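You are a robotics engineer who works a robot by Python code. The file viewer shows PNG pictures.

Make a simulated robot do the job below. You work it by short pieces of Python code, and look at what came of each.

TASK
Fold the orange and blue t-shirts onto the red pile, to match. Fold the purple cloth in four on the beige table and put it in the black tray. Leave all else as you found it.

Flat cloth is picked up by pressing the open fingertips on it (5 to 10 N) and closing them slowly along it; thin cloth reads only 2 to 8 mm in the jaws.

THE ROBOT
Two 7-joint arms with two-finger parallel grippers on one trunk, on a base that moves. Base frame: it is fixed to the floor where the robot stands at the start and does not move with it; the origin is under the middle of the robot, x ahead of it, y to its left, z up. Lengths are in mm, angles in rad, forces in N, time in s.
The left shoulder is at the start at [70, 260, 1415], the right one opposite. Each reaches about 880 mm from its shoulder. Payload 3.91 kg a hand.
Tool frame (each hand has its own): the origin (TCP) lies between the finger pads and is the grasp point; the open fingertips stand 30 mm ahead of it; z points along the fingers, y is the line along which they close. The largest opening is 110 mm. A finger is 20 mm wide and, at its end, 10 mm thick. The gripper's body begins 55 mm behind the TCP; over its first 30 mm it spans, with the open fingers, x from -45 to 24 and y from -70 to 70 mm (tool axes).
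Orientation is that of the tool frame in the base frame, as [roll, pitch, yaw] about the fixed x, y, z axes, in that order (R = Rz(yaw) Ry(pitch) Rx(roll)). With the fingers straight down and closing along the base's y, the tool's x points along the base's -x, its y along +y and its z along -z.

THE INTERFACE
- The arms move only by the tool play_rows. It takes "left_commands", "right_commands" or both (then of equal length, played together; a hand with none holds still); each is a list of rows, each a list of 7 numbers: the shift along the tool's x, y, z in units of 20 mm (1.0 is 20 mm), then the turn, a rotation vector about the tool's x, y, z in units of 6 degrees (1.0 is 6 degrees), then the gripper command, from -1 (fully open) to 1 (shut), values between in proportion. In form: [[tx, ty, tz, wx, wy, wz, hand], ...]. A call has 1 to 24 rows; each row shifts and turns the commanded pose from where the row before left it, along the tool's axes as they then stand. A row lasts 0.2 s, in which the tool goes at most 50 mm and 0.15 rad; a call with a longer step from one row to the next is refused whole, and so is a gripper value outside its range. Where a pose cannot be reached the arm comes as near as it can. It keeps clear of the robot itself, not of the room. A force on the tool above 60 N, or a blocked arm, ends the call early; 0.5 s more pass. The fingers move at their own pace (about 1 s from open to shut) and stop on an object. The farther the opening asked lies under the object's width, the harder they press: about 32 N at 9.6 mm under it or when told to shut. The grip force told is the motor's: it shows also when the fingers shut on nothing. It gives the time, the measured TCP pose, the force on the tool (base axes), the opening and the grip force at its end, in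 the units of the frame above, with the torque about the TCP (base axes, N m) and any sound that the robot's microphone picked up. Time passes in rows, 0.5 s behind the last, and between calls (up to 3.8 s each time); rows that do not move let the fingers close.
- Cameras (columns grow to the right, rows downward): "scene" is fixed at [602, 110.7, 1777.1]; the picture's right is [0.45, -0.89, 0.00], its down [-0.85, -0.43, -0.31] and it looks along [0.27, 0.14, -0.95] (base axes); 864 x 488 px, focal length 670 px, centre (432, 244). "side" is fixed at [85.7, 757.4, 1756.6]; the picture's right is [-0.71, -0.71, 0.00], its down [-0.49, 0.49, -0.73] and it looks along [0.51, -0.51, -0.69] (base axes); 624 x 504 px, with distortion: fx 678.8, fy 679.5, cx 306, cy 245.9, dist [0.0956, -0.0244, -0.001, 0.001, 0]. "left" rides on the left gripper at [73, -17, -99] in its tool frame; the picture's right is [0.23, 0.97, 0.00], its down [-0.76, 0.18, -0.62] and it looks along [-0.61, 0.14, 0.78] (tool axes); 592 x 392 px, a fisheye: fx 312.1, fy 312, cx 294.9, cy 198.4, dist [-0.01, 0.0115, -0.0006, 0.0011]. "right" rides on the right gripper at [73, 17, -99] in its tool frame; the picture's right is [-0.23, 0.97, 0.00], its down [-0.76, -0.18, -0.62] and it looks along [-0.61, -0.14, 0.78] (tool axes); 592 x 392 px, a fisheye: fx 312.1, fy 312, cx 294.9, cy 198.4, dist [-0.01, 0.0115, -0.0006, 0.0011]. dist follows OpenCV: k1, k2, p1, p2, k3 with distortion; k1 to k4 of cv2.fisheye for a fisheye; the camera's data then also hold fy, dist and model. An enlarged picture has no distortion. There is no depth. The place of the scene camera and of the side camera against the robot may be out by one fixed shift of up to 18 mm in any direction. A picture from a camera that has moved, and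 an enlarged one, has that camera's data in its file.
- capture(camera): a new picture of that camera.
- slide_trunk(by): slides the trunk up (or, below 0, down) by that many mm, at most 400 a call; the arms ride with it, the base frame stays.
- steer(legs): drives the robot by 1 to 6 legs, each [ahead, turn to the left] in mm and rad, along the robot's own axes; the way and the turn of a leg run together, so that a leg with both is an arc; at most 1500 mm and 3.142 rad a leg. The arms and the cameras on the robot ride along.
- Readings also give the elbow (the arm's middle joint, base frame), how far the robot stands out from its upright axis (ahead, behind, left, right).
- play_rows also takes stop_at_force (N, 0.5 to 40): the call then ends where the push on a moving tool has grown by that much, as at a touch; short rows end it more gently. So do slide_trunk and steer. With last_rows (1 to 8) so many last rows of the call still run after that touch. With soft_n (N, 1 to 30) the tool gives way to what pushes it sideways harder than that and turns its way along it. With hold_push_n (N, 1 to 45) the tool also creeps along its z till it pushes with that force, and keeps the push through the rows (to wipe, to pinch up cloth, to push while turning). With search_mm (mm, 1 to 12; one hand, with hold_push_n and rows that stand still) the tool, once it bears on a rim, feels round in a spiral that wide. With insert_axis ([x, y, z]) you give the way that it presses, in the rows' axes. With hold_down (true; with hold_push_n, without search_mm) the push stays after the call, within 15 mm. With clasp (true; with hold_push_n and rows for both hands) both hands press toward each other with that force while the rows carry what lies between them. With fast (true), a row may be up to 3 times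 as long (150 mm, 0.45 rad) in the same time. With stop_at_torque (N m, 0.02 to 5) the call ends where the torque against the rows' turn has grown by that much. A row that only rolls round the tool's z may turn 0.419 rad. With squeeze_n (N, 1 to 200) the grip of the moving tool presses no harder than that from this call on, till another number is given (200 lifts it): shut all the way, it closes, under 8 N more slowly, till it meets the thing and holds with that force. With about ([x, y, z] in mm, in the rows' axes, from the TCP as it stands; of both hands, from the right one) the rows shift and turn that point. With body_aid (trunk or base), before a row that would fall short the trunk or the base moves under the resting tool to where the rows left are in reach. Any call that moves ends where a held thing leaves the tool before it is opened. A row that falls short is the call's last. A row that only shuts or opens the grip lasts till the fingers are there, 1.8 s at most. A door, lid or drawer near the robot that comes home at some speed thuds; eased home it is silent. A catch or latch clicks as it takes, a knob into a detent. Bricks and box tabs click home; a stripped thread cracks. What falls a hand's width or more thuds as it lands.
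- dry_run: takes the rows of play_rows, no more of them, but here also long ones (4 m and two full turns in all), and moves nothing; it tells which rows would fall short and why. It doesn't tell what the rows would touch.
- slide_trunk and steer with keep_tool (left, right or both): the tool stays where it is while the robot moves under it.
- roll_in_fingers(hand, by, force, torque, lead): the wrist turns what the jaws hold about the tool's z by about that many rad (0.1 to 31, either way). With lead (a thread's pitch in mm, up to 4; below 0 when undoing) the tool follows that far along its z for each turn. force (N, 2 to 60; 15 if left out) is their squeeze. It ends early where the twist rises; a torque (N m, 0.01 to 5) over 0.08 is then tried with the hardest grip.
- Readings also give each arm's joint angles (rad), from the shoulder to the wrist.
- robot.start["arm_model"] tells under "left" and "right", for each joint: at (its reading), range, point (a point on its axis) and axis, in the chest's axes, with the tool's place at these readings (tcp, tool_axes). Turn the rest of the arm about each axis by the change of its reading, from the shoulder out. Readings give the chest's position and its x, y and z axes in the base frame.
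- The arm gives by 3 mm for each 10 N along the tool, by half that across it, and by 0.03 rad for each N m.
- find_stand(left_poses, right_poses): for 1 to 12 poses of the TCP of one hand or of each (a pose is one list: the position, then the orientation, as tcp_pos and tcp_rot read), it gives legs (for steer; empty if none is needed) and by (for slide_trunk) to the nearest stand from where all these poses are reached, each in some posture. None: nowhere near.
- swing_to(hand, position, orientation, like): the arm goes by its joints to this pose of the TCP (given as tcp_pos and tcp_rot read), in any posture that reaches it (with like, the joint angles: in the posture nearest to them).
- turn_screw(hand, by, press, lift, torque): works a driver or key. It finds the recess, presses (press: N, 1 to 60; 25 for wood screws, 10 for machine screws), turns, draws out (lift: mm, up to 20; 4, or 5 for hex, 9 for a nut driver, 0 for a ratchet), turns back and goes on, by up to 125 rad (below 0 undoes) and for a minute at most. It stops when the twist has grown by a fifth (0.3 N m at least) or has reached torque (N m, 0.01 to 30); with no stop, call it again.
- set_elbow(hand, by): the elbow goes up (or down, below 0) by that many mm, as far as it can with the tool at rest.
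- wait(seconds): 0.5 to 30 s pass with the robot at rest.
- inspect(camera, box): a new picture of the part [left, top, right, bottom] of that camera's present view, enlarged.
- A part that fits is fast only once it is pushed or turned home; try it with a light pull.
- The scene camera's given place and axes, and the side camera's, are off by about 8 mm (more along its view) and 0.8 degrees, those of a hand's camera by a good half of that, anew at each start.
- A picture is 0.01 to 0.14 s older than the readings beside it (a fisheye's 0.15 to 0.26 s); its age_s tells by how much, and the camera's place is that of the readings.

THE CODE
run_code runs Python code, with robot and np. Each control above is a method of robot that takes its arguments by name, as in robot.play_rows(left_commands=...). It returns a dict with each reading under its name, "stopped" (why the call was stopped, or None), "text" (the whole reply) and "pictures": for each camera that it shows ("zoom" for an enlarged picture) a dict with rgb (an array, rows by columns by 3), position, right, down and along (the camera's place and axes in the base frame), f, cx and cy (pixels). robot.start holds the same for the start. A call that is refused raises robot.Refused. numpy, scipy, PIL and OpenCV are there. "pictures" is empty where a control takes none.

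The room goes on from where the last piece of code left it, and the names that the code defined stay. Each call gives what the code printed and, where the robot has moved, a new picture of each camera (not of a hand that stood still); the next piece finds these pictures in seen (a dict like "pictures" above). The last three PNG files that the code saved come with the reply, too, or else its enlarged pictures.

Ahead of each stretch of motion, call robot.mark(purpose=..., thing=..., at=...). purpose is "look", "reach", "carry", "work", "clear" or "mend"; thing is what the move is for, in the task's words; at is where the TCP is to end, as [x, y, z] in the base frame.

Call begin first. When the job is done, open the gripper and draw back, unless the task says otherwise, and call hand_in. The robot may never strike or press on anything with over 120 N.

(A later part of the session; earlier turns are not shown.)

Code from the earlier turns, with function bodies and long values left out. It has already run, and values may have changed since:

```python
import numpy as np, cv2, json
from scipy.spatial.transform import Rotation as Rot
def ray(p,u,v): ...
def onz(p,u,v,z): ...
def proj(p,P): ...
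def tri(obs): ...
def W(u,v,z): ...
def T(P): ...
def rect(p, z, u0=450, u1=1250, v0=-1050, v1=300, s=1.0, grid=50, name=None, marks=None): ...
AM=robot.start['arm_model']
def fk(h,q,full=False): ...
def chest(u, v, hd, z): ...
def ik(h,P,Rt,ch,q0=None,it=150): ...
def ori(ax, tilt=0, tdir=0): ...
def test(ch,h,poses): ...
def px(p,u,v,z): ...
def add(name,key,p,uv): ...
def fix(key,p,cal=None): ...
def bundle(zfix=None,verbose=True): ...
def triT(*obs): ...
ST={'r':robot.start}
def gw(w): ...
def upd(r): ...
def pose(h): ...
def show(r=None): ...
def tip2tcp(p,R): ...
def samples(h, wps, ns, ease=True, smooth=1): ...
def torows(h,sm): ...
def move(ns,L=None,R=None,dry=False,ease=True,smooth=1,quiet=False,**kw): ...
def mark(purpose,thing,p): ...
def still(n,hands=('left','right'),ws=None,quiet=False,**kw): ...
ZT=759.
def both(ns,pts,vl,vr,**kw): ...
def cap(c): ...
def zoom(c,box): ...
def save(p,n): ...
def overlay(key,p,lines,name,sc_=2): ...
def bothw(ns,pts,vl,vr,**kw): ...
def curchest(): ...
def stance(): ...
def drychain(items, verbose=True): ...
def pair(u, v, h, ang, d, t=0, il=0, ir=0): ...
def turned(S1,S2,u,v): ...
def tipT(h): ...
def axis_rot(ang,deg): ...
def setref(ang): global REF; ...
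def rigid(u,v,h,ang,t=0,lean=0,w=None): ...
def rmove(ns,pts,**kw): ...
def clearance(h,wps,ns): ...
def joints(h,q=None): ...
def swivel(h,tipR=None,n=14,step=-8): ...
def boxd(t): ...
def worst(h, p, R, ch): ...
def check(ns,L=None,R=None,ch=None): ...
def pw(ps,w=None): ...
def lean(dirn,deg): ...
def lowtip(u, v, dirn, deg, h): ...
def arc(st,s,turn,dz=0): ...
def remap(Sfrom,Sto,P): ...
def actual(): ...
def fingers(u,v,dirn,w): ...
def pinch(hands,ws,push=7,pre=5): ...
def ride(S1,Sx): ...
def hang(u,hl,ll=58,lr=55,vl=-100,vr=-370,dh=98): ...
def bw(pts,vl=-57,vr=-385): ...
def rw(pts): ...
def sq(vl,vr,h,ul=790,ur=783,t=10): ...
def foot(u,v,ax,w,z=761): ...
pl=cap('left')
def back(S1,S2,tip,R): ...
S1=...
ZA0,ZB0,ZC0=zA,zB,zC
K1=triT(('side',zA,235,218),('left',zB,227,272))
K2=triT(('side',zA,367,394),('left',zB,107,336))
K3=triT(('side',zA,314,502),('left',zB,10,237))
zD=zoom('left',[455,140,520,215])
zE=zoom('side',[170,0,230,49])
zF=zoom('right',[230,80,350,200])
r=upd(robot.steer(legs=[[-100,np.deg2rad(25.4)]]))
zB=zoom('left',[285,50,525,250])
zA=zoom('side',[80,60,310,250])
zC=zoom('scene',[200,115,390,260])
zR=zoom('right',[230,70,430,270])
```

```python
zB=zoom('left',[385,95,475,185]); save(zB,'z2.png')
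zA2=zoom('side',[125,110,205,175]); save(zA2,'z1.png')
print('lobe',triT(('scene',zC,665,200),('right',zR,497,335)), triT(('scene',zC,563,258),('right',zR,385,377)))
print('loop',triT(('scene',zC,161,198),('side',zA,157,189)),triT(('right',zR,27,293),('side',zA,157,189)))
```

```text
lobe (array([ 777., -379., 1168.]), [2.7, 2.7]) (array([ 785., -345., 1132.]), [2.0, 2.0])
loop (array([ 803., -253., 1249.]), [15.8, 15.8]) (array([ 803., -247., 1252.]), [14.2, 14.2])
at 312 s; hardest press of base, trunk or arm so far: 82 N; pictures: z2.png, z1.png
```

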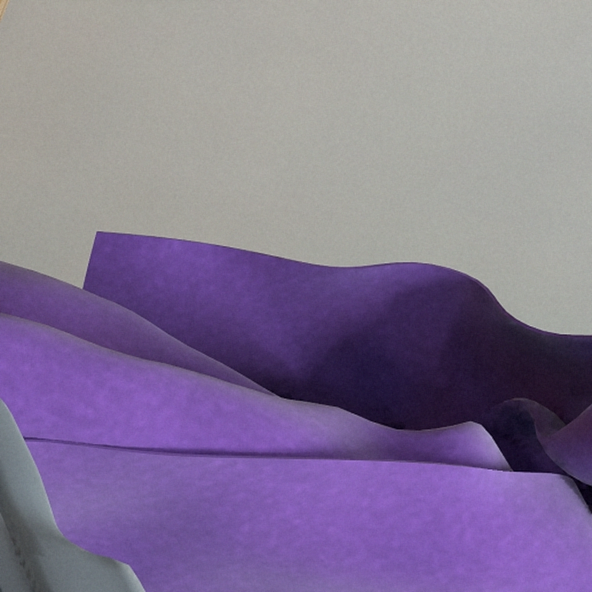

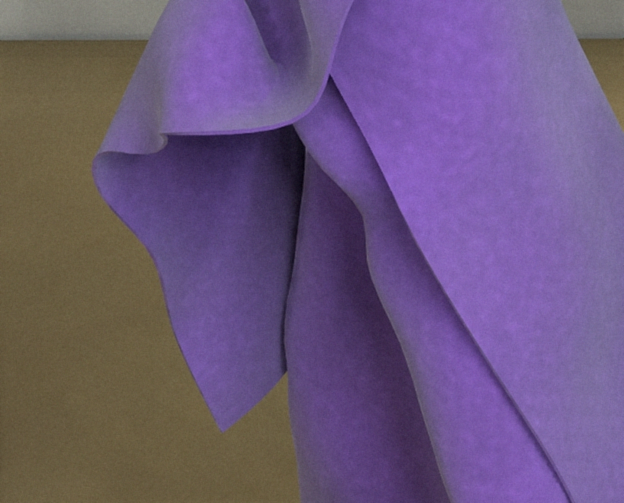

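```python
def curve3(k1,p1,c1,k2,p2,c2,n=6):
    f1,f2=fix(k1,p1),fix(k2,p2)
    def dens(c,m):
        c=np.array(c,float);s=np.r_[0,np.cumsum(np.linalg.norm(np.diff(c,axis=0),axis=1))];t=np.linspace(0,s[-1],m)
        return np.stack([np.interp(t,s,c[:,0]),np.interp(t,s,c[:,1])],1)
    B=dens(c2,120)
    for a in dens(c1,n):
        rs=[tri([(f1,*a),(f2,*b)]) for b in B];i=int(np.argmin([max(r[1]) for r in rs]))
        print(a.round(),B[i].round(),T(rs[i][0]).round(),rs[i][1])
print('K1',triT(('side',zA2,224,431),('left',zB,97,231)))
curve3('side',zA2,[(224,431),(180,350),(160,275),(145,245),(100,190),(95,160)],'left',zB,[(97,231),(200,244),(340,267),(420,262),(460,272),(510,318),(590,335)],8)
curve3('side',zA2,[(224,431),(287,372)],'left',zB,[(97,231),(84,288),(71,345)],4)
curve3('side',zA2,[(304,150),(295,250),(285,340),(290,430),(300,500)],'left',zB,[(-100,235),(0,262),(130,310),(270,390)],5)
```

```text
K1 (array([ 820., -316., 1155.]), [2.2, 2.2])
[224. 431.] [ 97. 231.] [ 820. -316. 1155.] [2.2, 2.2]
[203. 393.] [ 97. 231.] [ 825. -326. 1156.] [1.9, 1.9]
[182. 354.] [ 97. 231.] [ 831. -336. 1158.] [1.6, 1.6]
[170. 313.] [ 97. 231.] [ 836. -346. 1159.] [0.5, 0.5]
[158. 271.] [153. 238.] [ 835. -340. 1173.] [0.0, 0.0]
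[136. 234.] [166. 240.] [ 840. -346. 1177.] [0.0, 0.0]
[108. 200.] [123. 234.] [ 851. -369. 1169.] [0.0, 0.0]
[ 95. 160.] [205. 245.] [ 847. -354. 1188.] [0.0, 0.0]
[224. 431.] [ 97. 231.] [ 820. -316. 1155.] [2.2, 2.2]
[245. 411.] [ 96. 235.] [ 818. -318. 1156.] [0.0, 0.0]
[266. 392.] [ 91. 256.] [ 815. -323. 1158.] [0.1, 0.1]
[287. 372.] [ 87. 277.] [ 811. -327. 1159.] [0.1, 0.1]
[304. 150.] [255. 382.] [ 801. -330. 1207.] [0.1, 0.1]
[296. 238.] [182. 340.] [ 806. -331. 1187.] [0.1, 0.1]
[287. 325.] [ 90. 295.] [ 812. -337. 1162.] [0.0, 0.0]
[289. 413.] [-18. 257.] [ 818. -348. 1133.] [0.0, 0.0]
[300. 500.] [-100.  235.] [ 819. -351. 1110.] [1.1, 1.1]
at 312 s; hardest press of base, trunk or arm so far: 82 N; pictures: none, as the robot has not moved
```

```python
S2=stance();print(S1,S2)
c1,R1=chest(*S1);c2,R2=chest(*S2);M=R2@R1.T
def moved(f):
    g=dict(f);g['position']=c2+M@(np.array(f['position'])-c1)
    for k in('right','down','along'): g[k]=M@np.array(f[k])
    return g
gA=moved(fix('side',ZA0));gC=moved(fix('scene',ZC0))
def curveF(f1,c1_,f2,c2_,n=6):
    def dens(c,m):
        c=np.array(c,float);s=np.r_[0,np.cumsum(np.linalg.norm(np.diff(c,axis=0),axis=1))];t=np.linspace(0,s[-1],m)
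        return np.stack([np.interp(t,s,c[:,0]),np.interp(t,s,c[:,1])],1)
    B=dens(c2_,120)
    for a in dens(c1_,n):
        rs=[tri([(f1,*a),(f2,*b)]) for b in B];i=int(np.argmin([max(r[1]) for r in rs]))
        print(a.round(),B[i].round(),T(rs[i][0]).round(),rs[i][1])
X,e=tri([(gA,235,218),(fix('side',zA2),224,431),(fix('left',zB),97,231)]);print(T(X).round(),e)
curveF(fix('side',zA2),[(224,431),(180,350),(160,275),(145,245),(100,190),(95,160)],gA,[(235,218),(215,170),(203,138),(185,110),(176,85)],8)
print()
curveF(gA,[(235,218),(215,170),(203,138),(185,110),(176,85)],fix('left',zB),[(97,231),(200,244),(340,267),(420,262),(460,272),(510,318),(590,335)],8)
print()
curveF(gA,[(235,218),(265,207)],fix('left',zB),[(97,231),(84,288),(71,345)],4)
for q in[(820,-316,1155),(822,-300,1190),(822,-280,1225)]: print(q,proj(fix('scene',zC),W(*q)[None]).round(),proj(fix('right',zR),W(*q)[None]).round())
```

```text
(np.float64(248.1), np.float64(-210.4), np.float64(-25.4), np.float64(1424.1)) (np.float64(150.2), np.float64(-187.1), np.float64(-0.2), np.float64(1424.1))
[ 820. -313. 1156.] [3.1, 0.8, 3.8]
[224. 431.] [234. 215.] [ 819. -305. 1162.] [0.1, 0.1]
[203. 393.] [226. 196.] [ 821. -304. 1172.] [0.0, 0.0]
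[182. 354.] [218. 178.] [ 823. -302. 1181.] [0.0, 0.0]
[170. 313.] [211. 159.] [ 822. -297. 1194.] [0.1, 0.1]
[158. 271.] [204. 139.] [ 822. -293. 1206.] [0.1, 0.1]
[136. 234.] [191. 120.] [ 822. -286. 1219.] [0.0, 0.0]
[108. 200.] [183. 105.] [ 826. -287. 1226.] [0.1, 0.1]
[ 95. 160.] [176.  86.] [ 826. -284. 1236.] [0.1, 0.1]

[235. 218.] [183. 242.] [ 806. -288. 1172.] [0.0, 0.0]
[227. 199.] [243. 251.] [ 806. -283. 1184.] [0.0, 0.0]
[219. 179.] [303. 261.] [ 806. -279. 1196.] [0.0, 0.0]
[211. 160.] [351. 266.] [ 808. -279. 1205.] [0.1, 0.1]
[204. 141.] [381. 264.] [ 814. -282. 1212.] [0.1, 0.1]
[193. 123.] [449. 269.] [ 814. -276. 1224.] [0.0, 0.0]
[183. 105.] [458. 271.] [ 820. -282. 1229.] [1.9, 1.9]
[176.  85.] [458. 271.] [ 828. -292. 1232.] [3.3, 3.3]

[235. 218.] [ 97. 231.] [ 819. -312. 1156.] [3.4, 3.4]
[245. 214.] [ 97. 231.] [ 819. -316. 1156.] [1.0, 1.0]
[255. 211.] [ 94. 242.] [ 817. -320. 1157.] [0.1, 0.1]
[265. 207.] [ 90. 264.] [ 813. -324. 1158.] [0.0, 0.0]
(820, -316, 1155) [[428. 163.]] [[283. 286.]]
(822, -300, 1190) [[350. 121.]] [[227. 245.]]
(822, -280, 1225) [[251.  86.]] [[146. 205.]]
at 312 s; hardest press of base, trunk or arm so far: 82 N; pictures: none, as the robot has not moved
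```

```python
def hz(dirn,up=0):
    # fingers horizontal toward table angle dirn (raised by up), camera below
    return ori(dirn+180,90+up,dirn)
print(np.round([T(hz(-65)[:,i]) for i in range(3)],2))
S=stance()
def interp(Pa,Pb,n):
    out=[]
    for k in range(1,n+1):
        a=k/n;R=Pa[1]@Rot.from_rotvec(a*Rot.from_matrix(Pa[1].T@Pb[1]).as_rotvec()).as_matrix()
        out.append((tuple(np.array(Pa[0])*(1-a)+np.array(Pb[0])*a),R))
    return out
def cur(h): return (tuple(tipT(h)),pose(h)[1])
for dz in(-170,):
  St=(S[0],S[1],S[2],S[3]+dz)
  L0=remap(S,St,cur('left'));R0=remap(S,St,cur('right'))
  for rot,pu,pv,hp in[(60,720,-270,375),(50,720,-270,375),(60,740,-250,375),(70,720,-250,375)]:
    Rr=((pu,pv,ZT+hp),ori(-5+rot,60,-5+rot))
    a=np.deg2rad(rot);k=np.array([pu+72*np.cos(a)+23*np.sin(a),pv+72*np.sin(a)-23*np.cos(a),ZT+hp-148])
    dr=235+rot-360;e=np.array([np.cos(np.deg2rad(dr)),np.sin(np.deg2rad(dr)),0])
    G=k+np.array([0,0,16])+e*22
    Lp=(tuple(G-70*e),hz(dr));Lg=(tuple(G),hz(dr))
    Lf_=((760,-120,ZT+310),ori(90,30,0));Rf_=((760,-335,ZT+310),ori(0,30,0))
    it=[(St,l,r_) for l,r_ in zip(interp(L0,Lp,6),interp(R0,Rr,6))]+[(St,Lg,Rr)]+[(St,l,r_) for l,r_ in zip(interp(Lg,Lf_,6),interp(Rr,Rf_,6))]
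    print(rot,pu,pv,k.round(),dr)
    drychain(it)
    print('  ',[min(worst('left',tip2tcp(*i[1]),i[1][1],chest(*St))[j] for i in it) for j in range(4)],[min(worst('right',tip2tcp(*i[2]),i[2][1],chest(*St))[j] for i in it) for j in range(4)])
```

```text
[[ 0.    0.   -1.  ]
 [ 0.91  0.42  0.  ]
 [ 0.42 -0.91 -0.  ]]
60 720 -270 [ 776. -219.  986.] -65
right hand would fall short: row 3, 4, 5, 6, 7, 8, 9, 10, 11, 12, 13 (row 3: joint 7 at its end (1 is at the shoulder); short by 3.0 mm and 0.175 rad; another posture of the arm reaches the last pose; with body_aid the robot looks for a place from which the rows are in reach)
   [268, 149, 124, 132] [31, 235, 152, 361]
50 720 -270 [ 784. -230.  986.] -75
right hand would fall short: row 3, 4, 5, 6, 7, 8, 9, 10, 11, 12, 13 (row 3: the arm would meet the robot's body; short by 3.0 mm and 0.14 rad; another posture of the arm reaches the last pose; with body_aid the robot looks for a place from which the rows are in reach)
   [267, 103, 102, 135] [38, 235, 152, 361]
60 740 -250 [ 796. -199.  986.] -65
right hand would fall short: row 3, 4, 5, 6, 7, 8, 9, 10, 11, 12, 13 (row 3: the arm would meet the robot's body; short by 3.0 mm and 0.227 rad; another posture of the arm reaches the last pose; with body_aid the robot looks for a place from which the rows are in reach)
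   [268, 130, 105, 132] [50, 235, 152, 361]
70 720 -250 [ 766. -190.  986.] -55
right hand would fall short: row 3, 4, 5, 6, 7, 8, 9, 10, 11, 12, 13 (row 3: joint 7 at its end (1 is at the shoulder); short by 4.0 mm and 0.244 rad; another posture of the arm reaches the last pose; with body_aid the robot looks for a place from which the rows are in reach)
   [270, 183, 149, 130] [41, 231, 152, 361]
at 312 s; hardest press of base, trunk or arm so far: 82 N; pictures: scene, side
```

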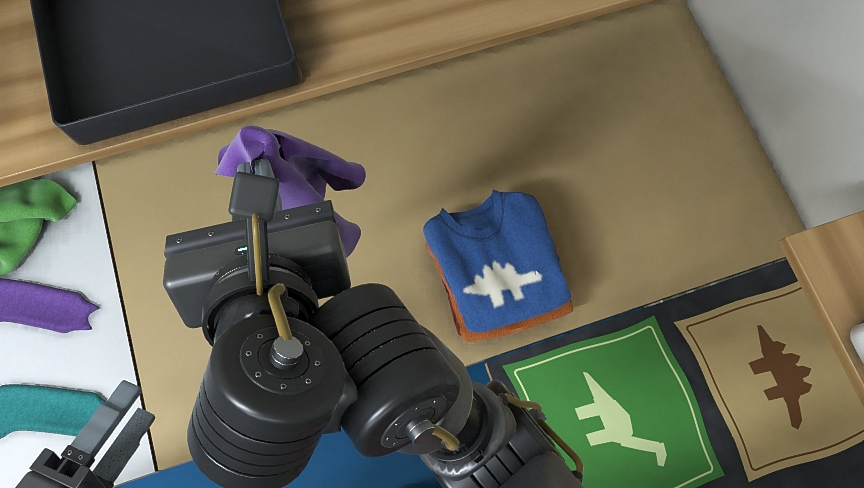

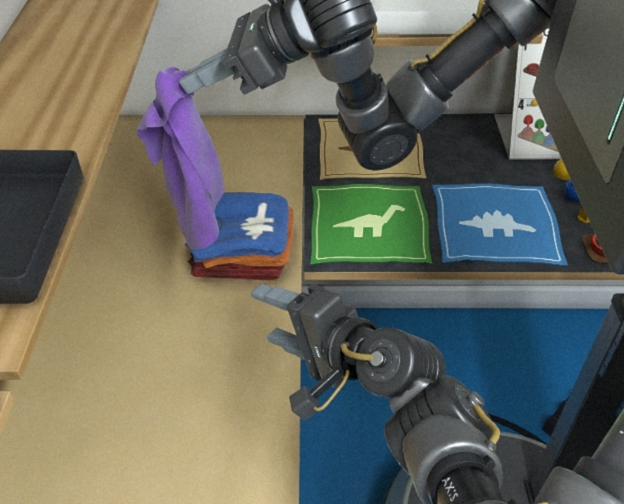

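```python
from scipy.optimize import least_squares
def fk(h,q):
    m=AM[h];R=np.eye(3);t=np.zeros(3);P=[]
    for i in range(7):
        a=np.array(m['axis'][i],float);p=np.array(m['point'][i],float)
        P.append(R@p+t)
        Ri=Rot.from_rotvec(a*(q[i]-m['at'][i])).as_matrix()
        t=t+R@(p-Ri@p);R=R@Ri
    return R@np.array(m['tcp'])+t,R@TA[h],P
TA={}
for h in('left','right'):
    A=np.array(AM[h]['tool_axes'],float) if not isinstance(AM[h]['tool_axes'],dict) else np.array([AM[h]['tool_axes'][k] for k in 'xyz'],float)
    q={'left':[0.96,0.82,-1.9,2.17,0.56,-0.6,-0.71],'right':[0.71,-0.08,-0.39,2.16,-0.71,-1.99,-2.09]}[h]
    c,Rc=curchest()
    for B in(A,A.T):
        TA[h]=B;p,R,_=fk(h,q);e=np.linalg.norm(Rc@R-pose(h)[1])
        print(h,(c+Rc@p-pose(h)[0]).round(),round(e,3))
        if e<0.1: break
```

```text
left [-2.  2. -1.] 0.01
right [-1.  1. -0.] 0.014
at 312 s; hardest press of base, trunk or arm so far: 82 N; pictures: none, as the robot has not moved
```

```python
def fk(h,q,full=False):
    m=AM[h];R=np.eye(3);t=np.zeros(3);P=[];A=[]
    for i in range(7):
        a=np.array(m['axis'][i],float);p=np.array(m['point'][i],float)
        P.append(R@p+t);A.append(R@a)
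        Ri=Rot.from_rotvec(a*(q[i]-m['at'][i])).as_matrix()
        t=t+R@(p-Ri@p);R=R@Ri
    o=(R@np.array(m['tcp'])+t,R@TA[h])
    return o+(np.array(P),np.array(A)) if full else o
print(joints('right')[0].round()); actual()
import types
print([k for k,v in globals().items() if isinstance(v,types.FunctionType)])
def ikall(h,P,St,n=14,seed=0):
    c,Rc=chest(*St);pt=Rc.T@(tip2tcp(*P)-c);Rt=Rc.T@P[1];rg=np.array(AM[h]['range']);rs=np.random.RandomState(seed);out=[]
    for k in range(n):
        q0=rg[:,0]+(rg[:,1]-rg[:,0])*rs.uniform(.15,.85,7)
        def res(q):
            p,R=fk(h,q);return np.r_[(p-pt)/100,Rot.from_matrix(Rt.T@R).as_rotvec()*3]
        s=least_squares(res,q0,bounds=(rg[:,0],rg[:,1]),max_nfev=40)
        if np.linalg.norm(s.fun)<0.02:
            out.append((s.x.round(2).tolist(),T(c+Rc@fk(h,s.x,True)[2][3]).round().tolist()))
    return sorted(out,key=lambda o:o[1][2])
S=stance();St=(S[0],S[1],S[2],S[3]-170)
for o in ikall('right',((720,-270,ZT+375),ori(55,60,55)),St,20): print(o)
print()
for o in ikall('right',((760,-335,ZT+310),ori(0,30,0)),St,14): print(o)
```

```text
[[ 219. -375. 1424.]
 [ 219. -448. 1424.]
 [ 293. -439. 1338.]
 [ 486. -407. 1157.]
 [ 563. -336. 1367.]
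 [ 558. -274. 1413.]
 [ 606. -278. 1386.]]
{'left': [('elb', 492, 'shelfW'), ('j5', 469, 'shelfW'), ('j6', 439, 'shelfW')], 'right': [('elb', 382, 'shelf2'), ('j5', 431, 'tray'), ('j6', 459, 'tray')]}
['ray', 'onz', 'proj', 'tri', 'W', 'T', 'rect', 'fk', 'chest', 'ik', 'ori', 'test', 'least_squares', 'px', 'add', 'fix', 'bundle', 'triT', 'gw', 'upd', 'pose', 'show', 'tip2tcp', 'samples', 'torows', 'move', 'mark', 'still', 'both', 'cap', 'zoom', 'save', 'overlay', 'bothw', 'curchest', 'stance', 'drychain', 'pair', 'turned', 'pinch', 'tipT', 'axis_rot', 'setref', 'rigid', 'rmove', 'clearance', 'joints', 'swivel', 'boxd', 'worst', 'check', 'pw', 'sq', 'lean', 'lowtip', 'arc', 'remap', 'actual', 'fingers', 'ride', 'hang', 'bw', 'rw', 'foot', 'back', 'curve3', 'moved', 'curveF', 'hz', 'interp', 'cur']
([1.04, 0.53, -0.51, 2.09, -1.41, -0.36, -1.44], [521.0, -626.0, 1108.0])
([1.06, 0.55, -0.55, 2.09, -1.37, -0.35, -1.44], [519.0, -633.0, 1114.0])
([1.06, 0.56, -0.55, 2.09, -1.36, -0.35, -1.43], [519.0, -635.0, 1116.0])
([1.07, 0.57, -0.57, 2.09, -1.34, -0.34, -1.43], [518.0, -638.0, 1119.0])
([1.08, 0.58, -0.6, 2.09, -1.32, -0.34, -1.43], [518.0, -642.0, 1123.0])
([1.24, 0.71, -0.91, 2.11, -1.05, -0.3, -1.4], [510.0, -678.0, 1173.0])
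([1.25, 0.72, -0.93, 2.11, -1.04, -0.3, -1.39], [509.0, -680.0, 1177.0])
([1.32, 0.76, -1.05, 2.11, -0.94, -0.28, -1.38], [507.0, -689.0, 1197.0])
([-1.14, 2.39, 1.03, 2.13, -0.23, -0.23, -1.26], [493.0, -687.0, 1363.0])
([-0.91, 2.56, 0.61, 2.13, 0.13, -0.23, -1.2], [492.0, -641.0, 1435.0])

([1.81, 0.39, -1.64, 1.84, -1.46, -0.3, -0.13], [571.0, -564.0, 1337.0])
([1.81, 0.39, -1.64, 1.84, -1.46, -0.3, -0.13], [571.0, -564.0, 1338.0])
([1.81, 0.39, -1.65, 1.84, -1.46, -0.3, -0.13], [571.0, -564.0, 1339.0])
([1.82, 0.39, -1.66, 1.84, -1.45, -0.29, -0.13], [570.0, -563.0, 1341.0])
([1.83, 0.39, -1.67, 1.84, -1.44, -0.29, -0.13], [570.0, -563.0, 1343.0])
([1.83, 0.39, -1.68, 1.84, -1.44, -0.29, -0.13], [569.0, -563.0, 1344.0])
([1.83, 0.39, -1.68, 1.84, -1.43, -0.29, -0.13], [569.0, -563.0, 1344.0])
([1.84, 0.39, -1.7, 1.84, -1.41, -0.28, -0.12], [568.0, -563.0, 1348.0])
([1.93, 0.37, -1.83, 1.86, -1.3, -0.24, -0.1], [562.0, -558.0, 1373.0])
at 312 s; hardest press of base, trunk or arm so far: 82 N; pictures: none, as the robot has not moved
```

```python
def short(r): 
    t=r['text'];return t if len(t)<30 else ' | '.join(x[:150] for x in t.split('\n'))
def plan(dz,rot,pu,pv,hp,tl,n=8,fin=None,ver=True):
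    St=(S[0],S[1],S[2],S[3]+dz)
    L0=remap(S,St,cur('left'));R0=remap(S,St,cur('right'))
    Rr=((pu,pv,ZT+hp),ori(-5+rot,tl,-5+rot))
    a=np.deg2rad(rot);k=np.array([pu+72*np.cos(a)+23*np.sin(a),pv+72*np.sin(a)-23*np.cos(a),ZT+hp-148])
    dr=235+rot-360;e=np.array([np.cos(np.deg2rad(dr)),np.sin(np.deg2rad(dr)),0])
    G=k+np.array([0,0,16])+e*22
    Lp=(tuple(G-70*e),hz(dr));Lg=(tuple(G),hz(dr))
    it=[(St,l,r_) for l,r_ in zip(interp(L0,Lp,n),interp(R0,Rr,n))]+[(St,Lg,Rr)]
    if fin: it+=[(St,l,r_) for l,r_ in zip(interp(Lg,fin[0],n),interp(Rr,fin[1],n))]
    print(dz,rot,pu,pv,hp,tl,k.round(),dr,short(drychain(it,False)))
    print('    ',[min(worst('left',tip2tcp(*i[1]),i[1][1],chest(*St))[j] for i in it) for j in range(4)],[min(worst('right',tip2tcp(*i[2]),i[2][1],chest(*St))[j] for i in it) for j in range(4)])
for dz in(0,-70):
    for rot,tl in((60,60),(60,75),(45,60),(45,75),(30,60)):
        plan(dz,rot,720,-270,375,tl)
```

```text
0 60 720 -270 375 60 [ 776. -219.  986.] -65 right hand would fall short: row 3, 4, 5, 6, 7, 8, 9 (row 3: the arm would meet the robot's body; short by 15.0 mm and 0.087 rad; another posture of t
     [300, 130, 124, 135] [68, 250, 201, 379]
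0 60 720 -270 375 75 [ 776. -219.  986.] -65 right hand would fall short: row 3, 4, 5, 6, 7, 8, 9 (row 3: the arm would meet the robot's body; short by 10.0 mm and 0.052 rad; another posture of t
     [300, 130, 124, 135] [53, 211, 207, 354]
0 45 720 -270 375 60 [ 787. -235.  986.] -80 right hand would fall short: row 4, 5, 6, 7, 8, 9 (row 4: the arm would meet the robot's body; short by 13.0 mm and 0.07 rad; another posture of the a
     [299, 73, 93, 135] [74, 277, 225, 379]
0 45 720 -270 375 75 [ 787. -235.  986.] -80 every row is in reach
     [299, 73, 93, 135] [59, 250, 233, 354]
0 30 720 -270 375 60 [ 794. -254.  986.] -95 left hand would fall short: row 8, 9 (row 8: the arm is stretched; short by 25.0 mm and 0.175 rad; the last pose is in reach with the trunk moved by -
     [300, 11, 58, 135] [97, 315, 248, 379]
-70 60 720 -270 375 60 [ 776. -219.  986.] -65 right hand would fall short: row 3, 4, 5, 6, 7, 8, 9 (row 3: the arm would meet the robot's body; short by 10.0 mm and 0.105 rad; another posture of t
     [282, 130, 124, 135] [47, 250, 201, 379]
-70 60 720 -270 375 75 [ 776. -219.  986.] -65 right hand would fall short: row 3, 4, 5, 6, 7, 8, 9 (row 3: the arm would meet the robot's body; short by 9.0 mm and 0.087 rad; another posture of th
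     [282, 130, 124, 135] [32, 211, 207, 354]
-70 45 720 -270 375 60 [ 787. -235.  986.] -80 right hand would fall short: row 4, 5, 6, 7, 8, 9 (row 4: the arm would meet the robot's body; short by 13.0 mm and 0.105 rad; another posture of the 
     [282, 80, 93, 135] [59, 276, 225, 379]
-70 45 720 -270 375 75 [ 787. -235.  986.] -80 right hand would fall short: row 4, 5, 6, 7, 8, 9 (row 4: the arm would meet the robot's body; short by 7.0 mm and 0.052 rad; another posture of the a
     [282, 80, 93, 135] [39, 250, 233, 354]
-70 30 720 -270 375 60 [ 794. -254.  986.] -95 left hand would fall short: row 9 (row 9: the arm is stretched; short by 59.0 mm and 0.017 rad; the last pose is in reach with the trunk moved by -150 | right hand would fall short: row 7, 8, 9 (row 7: the arm would meet the robot's body; short by 12.0 mm and 0.07 rad; another posture of the arm reache
     [282, 11, 58, 135] [85, 315, 248, 379]
at 312 s; hardest press of base, trunk or arm so far: 82 N; pictures: scene, side
```

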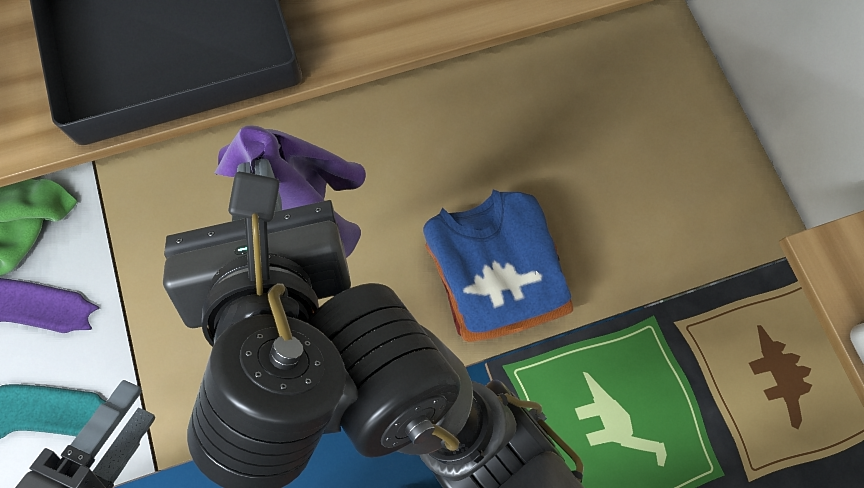

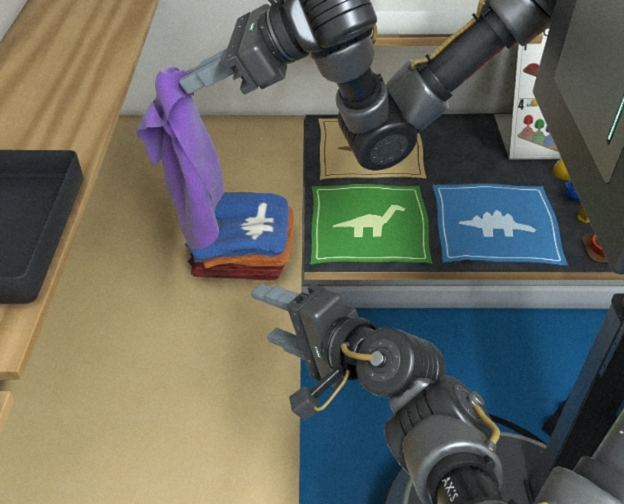

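```python
def chain(keys,St=None,ns=None,L0=None,R0=None):
    St=St or stance();L=L0 or remap(stance(),St,cur('left'));R_=R0 or remap(stance(),St,cur('right'));it=[]
    for (l,r_),n in zip(keys,ns):
        l=l or L;r_=r_ or R_
        it+=[(St,a,b) for a,b in zip(interp(L,l,n),interp(R_,r_,n))];L,R_=l,r_
    print(short(drychain(it,False)))
    print('    ',[min(worst('left',tip2tcp(*i[1]),i[1][1],chest(*St))[j] for i in it) for j in range(4)],[min(worst('right',tip2tcp(*i[2]),i[2][1],chest(*St))[j] for i in it) for j in range(4)])
def gp(rot,pu,pv,hp,tl):
    Rr=((pu,pv,ZT+hp),ori(-5+rot,tl,-5+rot))
    a=np.deg2rad(rot);k=np.array([pu+72*np.cos(a)+23*np.sin(a),pv+72*np.sin(a)-23*np.cos(a),ZT+hp-148])
    dr=235+rot-360;e=np.array([np.cos(np.deg2rad(dr)),np.sin(np.deg2rad(dr)),0])
    G=k+np.array([0,0,16])+e*22
    return (tuple(G-70*e),hz(dr)),(tuple(G),hz(dr)),Rr
def two(u,h,t,xr=-35,vl=-105,vr=-320): return ((u,vl,ZT+h),ori(90,t,0)),((u,vr,ZT+h),ori(xr,t,0))
for args in[(45,710,-270,385,75),(50,710,-290,385,80),(55,710,-300,385,85),(50,700,-320,400,80)]:
    Lp,Lg,Rr=gp(*args);print(args)
    for xr in(-35,):
        chain([(Lp,Rr),(Lg,Rr),two(660,280,35,xr),two(830,130,35,xr),two(690,15,40,xr)],ns=[7,1,7,3,3])
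```

```text
(45, 710, -270, 385, 75)
right hand would fall short: row 12 (row 12: the arm would meet the robot's body; short by 14.0 mm and 0.175 rad; another posture of the arm reaches t
     [300, 81, 101, 35] [56, 122, 104, 31]
(50, 710, -290, 385, 80)
right hand would fall short: row 4, 5, 6, 7, 8, 9, 10, 11 (row 4: the arm can't take that pose from this posture; short by 27.0 mm and 0.157 rad; anot
     [300, 100, 111, 35] [40, 122, 104, 31]
(55, 710, -300, 385, 85)
right hand would fall short: row 3, 4, 5, 6, 7, 8, 9, 10, 11, 12 (row 3: the arm would meet the robot's body; short by 12.0 mm and 0.07 rad; another p
     [299, 119, 121, 35] [35, 122, 104, 31]
(50, 700, -320, 400, 80)
right hand would fall short: row 3, 4, 5, 6, 7, 8, 9, 10, 11, 12 (row 3: the arm can't take that pose from this posture; short by 9.0 mm and 0.052 rad
     [300, 110, 120, 35] [24, 122, 104, 31]
at 312 s; hardest press of base, trunk or arm so far: 82 N; pictures: scene, side
```

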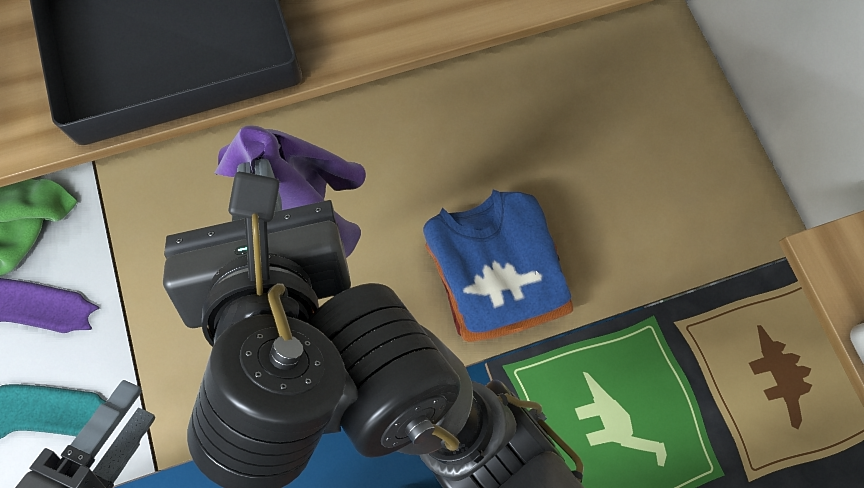

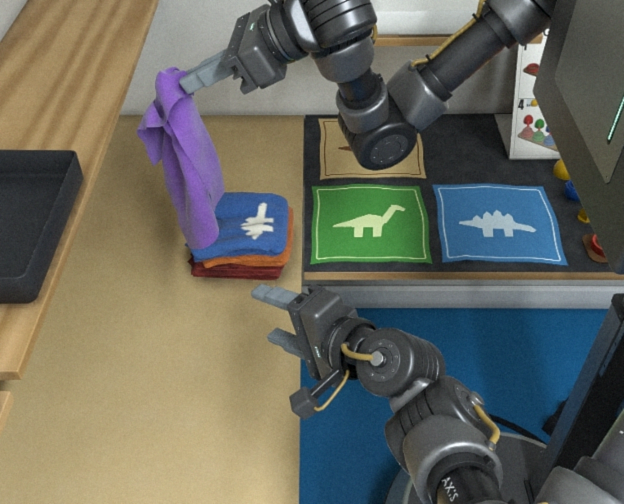

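```python
print(ST['r']['right_joint angles'])
for dz in(0,-80):
    St=(S[0],S[1],S[2],S[3]+dz);print('dz',dz)
    for nm,P in(('present',gp(60,720,-270,385,60)[2]),('hang-35',two(670,280,35,-35)[1]),('mid-35',two(830,130,35,-35)[1]),('end-35',two(690,15,40,-35)[1]),('hang-60',two(670,280,35,-60)[1]),('end-60',two(690,15,40,-60)[1])):
        o=ikall('right',P,St,10);print(nm,len(o))
        for x in([o[0],o[len(o)//2],o[-1]] if o else []): print('    ',x)
```

```text
[0.709, -0.079, -0.387, 2.162, -0.707, -1.991, -2.086]
dz 0
present 3
     ([0.92, 0.75, -1.11, 1.99, -0.61, -0.37, -1.86], [462.0, -687.0, 1257.0])
     ([0.98, 0.77, -1.2, 1.99, -0.55, -0.36, -1.84], [466.0, -691.0, 1271.0])
     ([0.99, 0.77, -1.22, 1.99, -0.54, -0.36, -1.83], [468.0, -692.0, 1274.0])
hang-35 8
     ([0.22, 0.06, -0.34, 2.08, -0.6, -1.71, -1.6], [329.0, -459.0, 1061.0])
     ([0.63, 0.41, -1.28, 2.06, 0.94, -1.73, -2.16], [436.0, -573.0, 1139.0])
     ([1.42, 0.29, -1.89, 2.03, -1.44, -0.89, 0.83], [584.0, -530.0, 1360.0])
mid-35 4
     ([0.51, 0.06, -0.57, 1.14, 0.01, -1.02, -1.97], [425.0, -454.0, 1106.0])
     ([0.69, 0.22, -0.96, 1.12, -0.34, -0.95, -1.29], [472.0, -507.0, 1147.0])
     ([0.74, 0.24, -1.04, 1.11, -0.39, -0.93, -1.17], [482.0, -512.0, 1158.0])
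end-35 4
     ([0.24, 0.19, -0.92, 1.22, 0.35, -0.76, -1.87], [326.0, -495.0, 1063.0])
     ([0.41, 0.29, -1.27, 1.23, 0.29, -0.84, -1.48], [373.0, -529.0, 1087.0])
     ([0.63, 0.33, -1.68, 1.24, 0.16, -0.9, -0.99], [434.0, -543.0, 1126.0])
hang-60 7
     ([0.21, 0.04, -0.32, 2.07, -0.65, -1.71, -1.15], [328.0, -453.0, 1060.0])
     ([0.27, 0.19, -0.56, 2.08, -0.19, -1.7, -1.31], [344.0, -504.0, 1070.0])
     ([1.42, 0.29, -1.88, 2.03, -1.44, -0.89, 1.27], [584.0, -530.0, 1359.0])
end-60 4
     ([0.05, -0.4, 0.2, 1.24, 0.2, -0.51, -2.6], [268.0, -306.0, 1075.0])
     ([0.39, 0.29, -1.25, 1.23, 0.3, -0.83, -1.07], [370.0, -527.0, 1085.0])
     ([0.53, 0.33, -1.5, 1.23, 0.22, -0.88, -0.76], [408.0, -541.0, 1108.0])
dz -80
present 7
     ([0.87, 0.6, -0.63, 2.06, -1.14, -0.41, -1.67], [480.0, -647.0, 1155.0])
     ([0.98, 0.7, -0.86, 2.07, -0.95, -0.38, -1.64], [483.0, -675.0, 1193.0])
     ([1.45, 0.82, -1.61, 2.09, -0.45, -0.33, -1.53], [497.0, -704.0, 1311.0])
hang-35 8
     ([0.33, 0.02, -0.41, 2.21, -0.23, -1.95, -1.92], [370.0, -445.0, 996.0])
     ([1.7, 0.25, -1.97, 2.18, -1.42, -0.67, 1.02], [591.0, -513.0, 1382.0])
     ([1.78, 0.21, -2.08, 2.19, -1.31, -0.66, 1.03], [590.0, -501.0, 1408.0])
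mid-35 5
     ([0.54, 0.1, -0.53, 1.38, -0.17, -1.26, -1.84], [435.0, -471.0, 1033.0])
     ([0.8, 0.28, -0.93, 1.31, -0.74, -1.09, -0.93], [498.0, -529.0, 1099.0])
     ([1.02, 0.33, -1.32, 1.29, -0.84, -0.9, -0.52], [537.0, -542.0, 1159.0])
end-35 4
     ([0.37, 0.37, -1.15, 1.55, 0.32, -1.07, -1.64], [363.0, -557.0, 1010.0])
     ([0.59, 0.44, -1.45, 1.56, 0.13, -1.11, -1.18], [420.0, -581.0, 1051.0])
     ([1.1, 0.3, -2.17, 1.55, -0.36, -1.05, -0.07], [541.0, -535.0, 1162.0])
hang-60 7
     ([0.29, -0.12, -0.23, 2.2, -0.5, -1.95, -1.45], [355.0, -396.0, 993.0])
     ([1.0, 0.44, -1.58, 2.19, 1.18, -1.99, -1.67], [517.0, -583.0, 1152.0])
     ([1.74, 0.23, -2.02, 2.18, -1.37, -0.67, 1.46], [591.0, -507.0, 1395.0])
end-60 7
     ([0.0, -0.17, -0.29, 1.54, 0.46, -0.83, -2.33], [250.0, -377.0, 972.0])
     ([0.31, 0.33, -1.05, 1.55, 0.37, -1.05, -1.35], [346.0, -544.0, 999.0])
     ([0.8, 0.44, -1.73, 1.56, -0.08, -1.11, -0.32], [470.0, -581.0, 1093.0])
at 312 s; hardest press of base, trunk or arm so far: 82 N; pictures: none, as the robot has not moved
```

```python
S=stance();c,Rc=curchest()
Lp,Lg,Rr=gp(60,725,-265,385,60)
o=ikall('right',Rr,S,30)
for x in o: print(x)
q0=np.array(ST['r']['right_joint angles']);q1=np.array(min(o,key=lambda x:abs(x[1][2]-1235))[0]);print(q1)
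for a in np.linspace(0,1,9):
    p,R,P,A=fk('right',q0+(q1-q0)*a,True);R=Rc@R
    print(round(a,2),T(c+Rc@p+30*R[:,2]).round(),T(R[:,2]).round(2),T(R[:,1]).round(2),T(c+Rc@P[3]).round(),round(boxd(T(c+Rc@P[3]))[0]))
print(Rot.from_matrix(pose('right')[1]).as_euler('xyz'),ST['r']['right_tcp_rot'] if 'right_tcp_rot' in ST['r'] else list(ST['r'].keys()))
```

```text
([0.52, 0.23, -0.11, 1.91, -1.46, -0.6, -2.09], [430.0, -532.0, 1120.0])
([0.63, 0.52, -0.54, 1.94, -1.04, -0.46, -2.0], [439.0, -622.0, 1168.0])
([0.76, 0.65, -0.81, 1.96, -0.83, -0.41, -1.92], [452.0, -658.0, 1211.0])
([0.87, 0.71, -1.0, 1.97, -0.69, -0.38, -1.88], [461.0, -675.0, 1240.0])
([0.87, 0.72, -1.02, 1.97, -0.66, -0.38, -1.89], [461.0, -677.0, 1242.0])
([0.88, 0.72, -1.03, 1.97, -0.66, -0.38, -1.88], [461.0, -677.0, 1244.0])
([0.92, 0.73, -1.09, 1.97, -0.63, -0.37, -1.86], [465.0, -681.0, 1254.0])
([0.97, 0.75, -1.17, 1.97, -0.58, -0.36, -1.84], [469.0, -685.0, 1265.0])
([1.02, 0.76, -1.26, 1.97, -0.52, -0.36, -1.82], [474.0, -688.0, 1279.0])
([1.08, 0.77, -1.34, 1.98, -0.47, -0.35, -1.81], [479.0, -691.0, 1292.0])
([1.51, 0.73, -2.02, 1.98, -0.04, -0.32, -1.66], [516.0, -682.0, 1392.0])
([1.76, 0.57, -2.48, 1.98, 0.3, -0.34, -1.54], [546.0, -637.0, 1463.0])
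[ 0.87  0.71 -1.    1.97 -0.69 -0.38 -1.88]
0.0 [ 748. -292. 1304.] [ 0.86 -0.08 -0.5 ] [-0.09 -1.    0.  ] [ 486. -407. 1157.] 382
0.12 [ 767. -272. 1306.] [ 0.91  0.03 -0.41] [ 0.04 -1.    0.03] [ 492. -442. 1160.] 347
0.25 [ 778. -253. 1301.] [ 0.93  0.14 -0.35] [ 0.18 -0.98  0.07] [ 496. -477. 1166.] 314
0.38 [ 783. -237. 1287.] [ 0.91  0.27 -0.32] [ 0.31 -0.94  0.1 ] [ 497. -512. 1174.] 281
0.5 [ 782. -227. 1266.] [ 0.86  0.38 -0.32] [ 0.44 -0.89  0.13] [ 495. -547. 1184.] 251
0.62 [ 776. -224. 1239.] [ 0.8   0.49 -0.35] [ 0.56 -0.82  0.14] [ 491. -581. 1195.] 223
0.75 [ 764. -229. 1209.] [ 0.71  0.58 -0.39] [ 0.67 -0.73  0.12] [ 484. -614. 1209.] 197
0.88 [ 746. -242. 1177.] [ 0.61  0.66 -0.45] [ 0.76 -0.65  0.08] [ 474. -645. 1224.] 172
1.0 [ 724. -264. 1147.] [ 0.49  0.71 -0.5 ] [ 0.82 -0.57  0.  ] [ 462. -675. 1241.] 153
[ 3.136 -1.052  0.698] [3.136, -1.052, 0.698]
at 312 s; hardest press of base, trunk or arm so far: 82 N; pictures: none, as the robot has not moved
```

```python
mark('carry','purple cloth',tuple(T(tip2tcp(*Rr))))
r=upd(robot.swing_to(hand='right',position=tip2tcp(*Rr).tolist(),orientation=Rot.from_matrix(Rr[1]).as_euler('xyz').tolist(),like=q1.tolist())); show(r); print(stance()); actual()
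zA=zoom('side',[120,140,320,340]); save(zA,'z1.png')
zC=zoom('scene',[190,130,400,300]); save(zC,'z2.png')
pl=cap('left'); save(pl,'z3.png')
```

```text
Traceback (most recent call last):
  File "code123", line 2, in <module>
    r=upd(robot.swing_to(hand='right',position=tip2tcp(*Rr).tolist(),orientation=Rot.from_matrix(Rr[1]).as_euler('xyz').tolist(),like=q1.tolist())); show(r); print(stance()); actual()
          ~~~~~~~~~~~~~~^^^^^^^^^^^^^^^^^^^^^^^^^^^^^^^^^^^^^^^^^^^^^^^^^^^^^^^^^^^^^^^^^^^^^^^^^^^^^^^^^^^^^^^^^^^^^^^^^^^^^^^^^^^^^^^^^^^^^^^^^^
Refused: it found no way there; nothing moved
at 312 s; hardest press of base, trunk or arm so far: 82 N; pictures: scene, side
```

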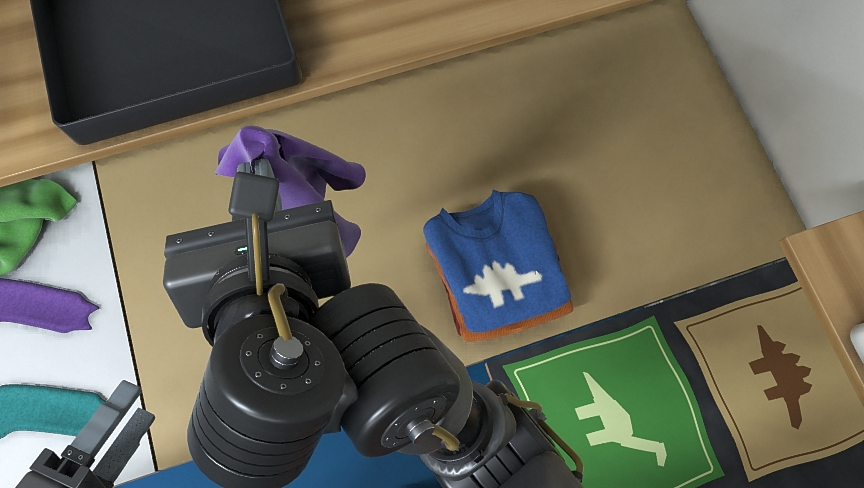

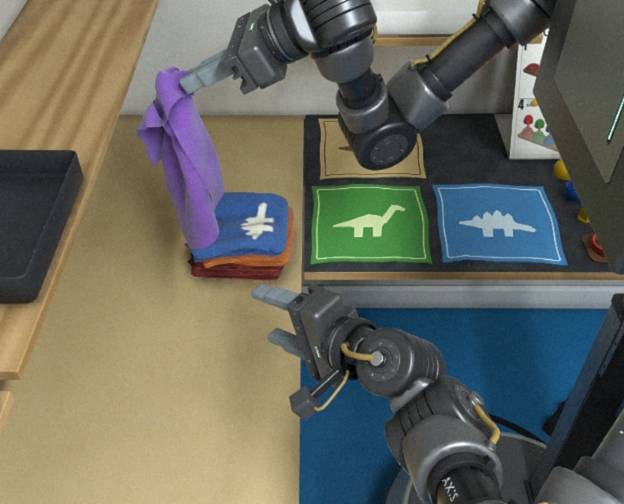

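```python
def jpath(h,q0,q1,n):
    c,Rc=curchest();out=[]
    for a in np.linspace(0,1,n+1)[1:]:
        p,R=fk(h,q0+(q1-q0)*a);R=Rc@R;out.append((tuple(T(c+Rc@p+30*R[:,2])),R,None))
    return out
for qq in([0.87,0.71,-1.,1.97,-0.69,-0.38,-1.88],[0.63,0.52,-0.54,1.94,-1.04,-0.46,-2.0],[0.52,0.23,-0.11,1.91,-1.46,-0.6,-2.09],[1.51,0.73,-2.02,1.98,-0.04,-0.32,-1.66]):
    Rw=jpath('right',q0,np.array(qq),12)
    d=move([1]*12,R=Rw,dry=True,ease=False,smooth=0)
```

```text
right max step 28.0 0.114
every row is in reach
right max step 23.5 0.098
every row is in reach
right max step 22.6 0.103
every row is in reach
right max step 43.0 0.172
every row is in reach
at 312 s; hardest press of base, trunk or arm so far: 82 N; pictures: scene, side
```

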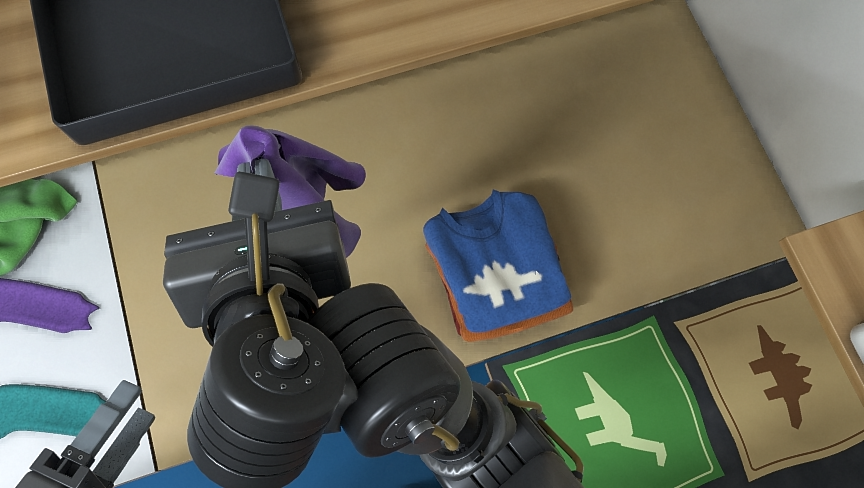

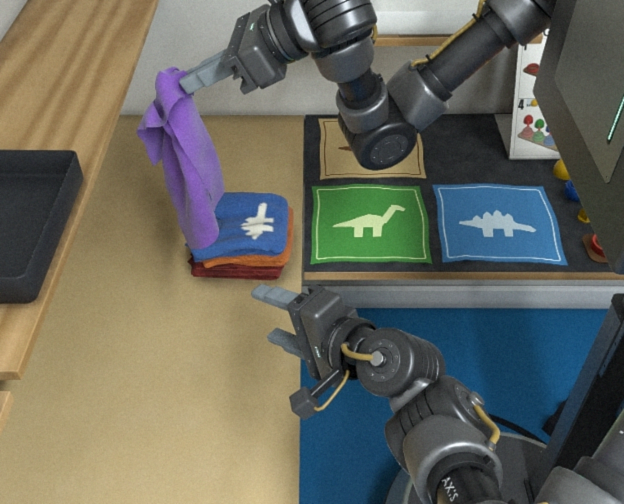

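```python
qq=np.array([0.76,0.65,-0.81,1.96,-0.83,-0.41,-1.92])
Rk=jpath('right',q0,qq,6);Rk[-1]=(Rr[0],Rr[1],None)
e=np.array([np.cos(np.deg2rad(-65)),np.sin(np.deg2rad(-65)),0])
Lp=(tuple(np.array(Lg[0])-100*e),Lg[1]);print(np.round(Lp[0]),np.round(Lg[0]))
Lk=[(p,R,45) for p,R in interp(cur('left'),Lp,6)]
ns=[3,2,2,2,2,3]
check(ns,Lk,Rk);d=move(ns,Lk,Rk,dry=True)
for xr,t in((-35,45),(-15,50),(-50,45)):
    chain([((a[0],a[1]),(b[0],b[1])) for a,b in zip(Lk,Rk)]+[(Lg,Rr),two(680,280,t,xr),two(830,130,40,xr),two(690,15,40,xr)],ns=[1]*6+[1,9,4,4])
```

```text
[ 748. -143. 1012.] [ 790. -234. 1012.]
left worst-case elbow 300 (row 11 ) j5 167 (row 14 ) hand 160 (row 14 ) body over table 145
right worst-case elbow 73 (row 14 ) j5 259 (row 14 ) hand 198 (row 13 ) body over table 389
left max step 12.1 0.131
right max step 21.4 0.098
every row is in reach
every row is in reach
     [300, 124, 118, 35] [66, 141, 116, 31]
every row is in reach
     [300, 124, 118, 35] [67, 141, 106, 41]
every row is in reach
     [300, 124, 118, 35] [65, 140, 128, 27]
at 312 s; hardest press of base, trunk or arm so far: 82 N; pictures: scene, side
```

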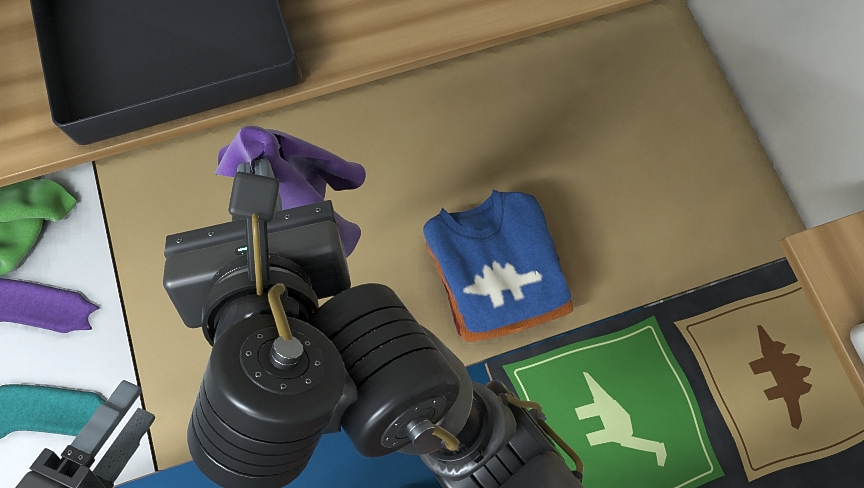

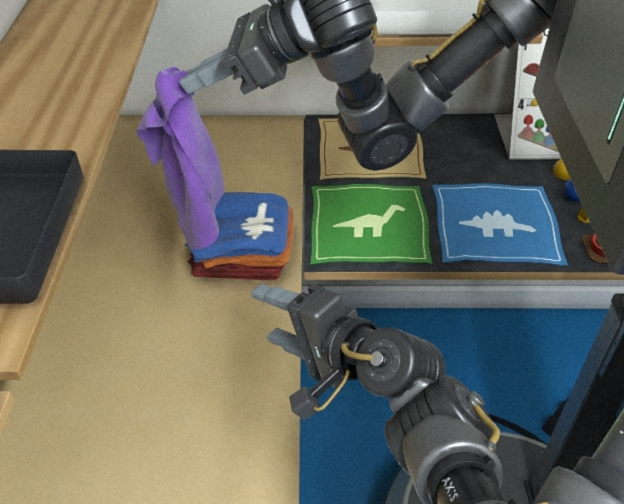

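```python
mark('reach','purple cloth',tuple(T(tip2tcp(*Lg))))
r=move(ns,Lk,Rk); actual()
zA=zoom('side',[120,140,320,340]); save(zA,'z1.png')
zC=zoom('scene',[190,130,400,300]); save(zC,'z2.png')
zB=zoom('left',[170,0,430,260]); save(zB,'z3.png')
```

```text
t 315.4 stopped None
  left tcp [ 736.7 -116.9 1012.1] tip [ 749.5 -144.  1012.2] z [ 0.42 -0.91  0.  ] x [ 0. -0. -1.] F [-0.1 -0.1 -0.1] w 45.4 gf 0.0 q [0.76, 0.51, -1.57, 1.21, 0.36, 0.53, 1.0] elb [ 462.  228. 1175.]
  right tcp [ 711.3 -287.9 1158.7] tip [ 726.1 -266.5 1143.7] z [ 0.49  0.71 -0.5 ] x [0.29 0.41 0.87] F [-0.2  0.2  0.7] w 2.3 gf 7.7 q [0.63, 0.52, -0.53, 1.94, -1.04, -0.45, -2.0] elb [ 440. -624. 1168.]
   ["left joints allow a turn about the tool's z of: [4.538, -3.316]", "right joints allow a turn about the tool's z of: [5.061, -1.047]", 'hardest press of base, trunk or arm so far: 82 N', 'stops so far: 2']
{'left': [('elb', 473, 'shelfW'), ('j5', 341, 'shelfW'), ('j6', 288, 'shelfW')], 'right': [('elb', 173, 'shelf2'), ('j5', 336, 'shelf2'), ('j6', 343, 'tray')]}
at 316 s; hardest press of base, trunk or arm so far: 82 N; pictures: scene, right, left, side, z1.png, z2.png, z3.png
```

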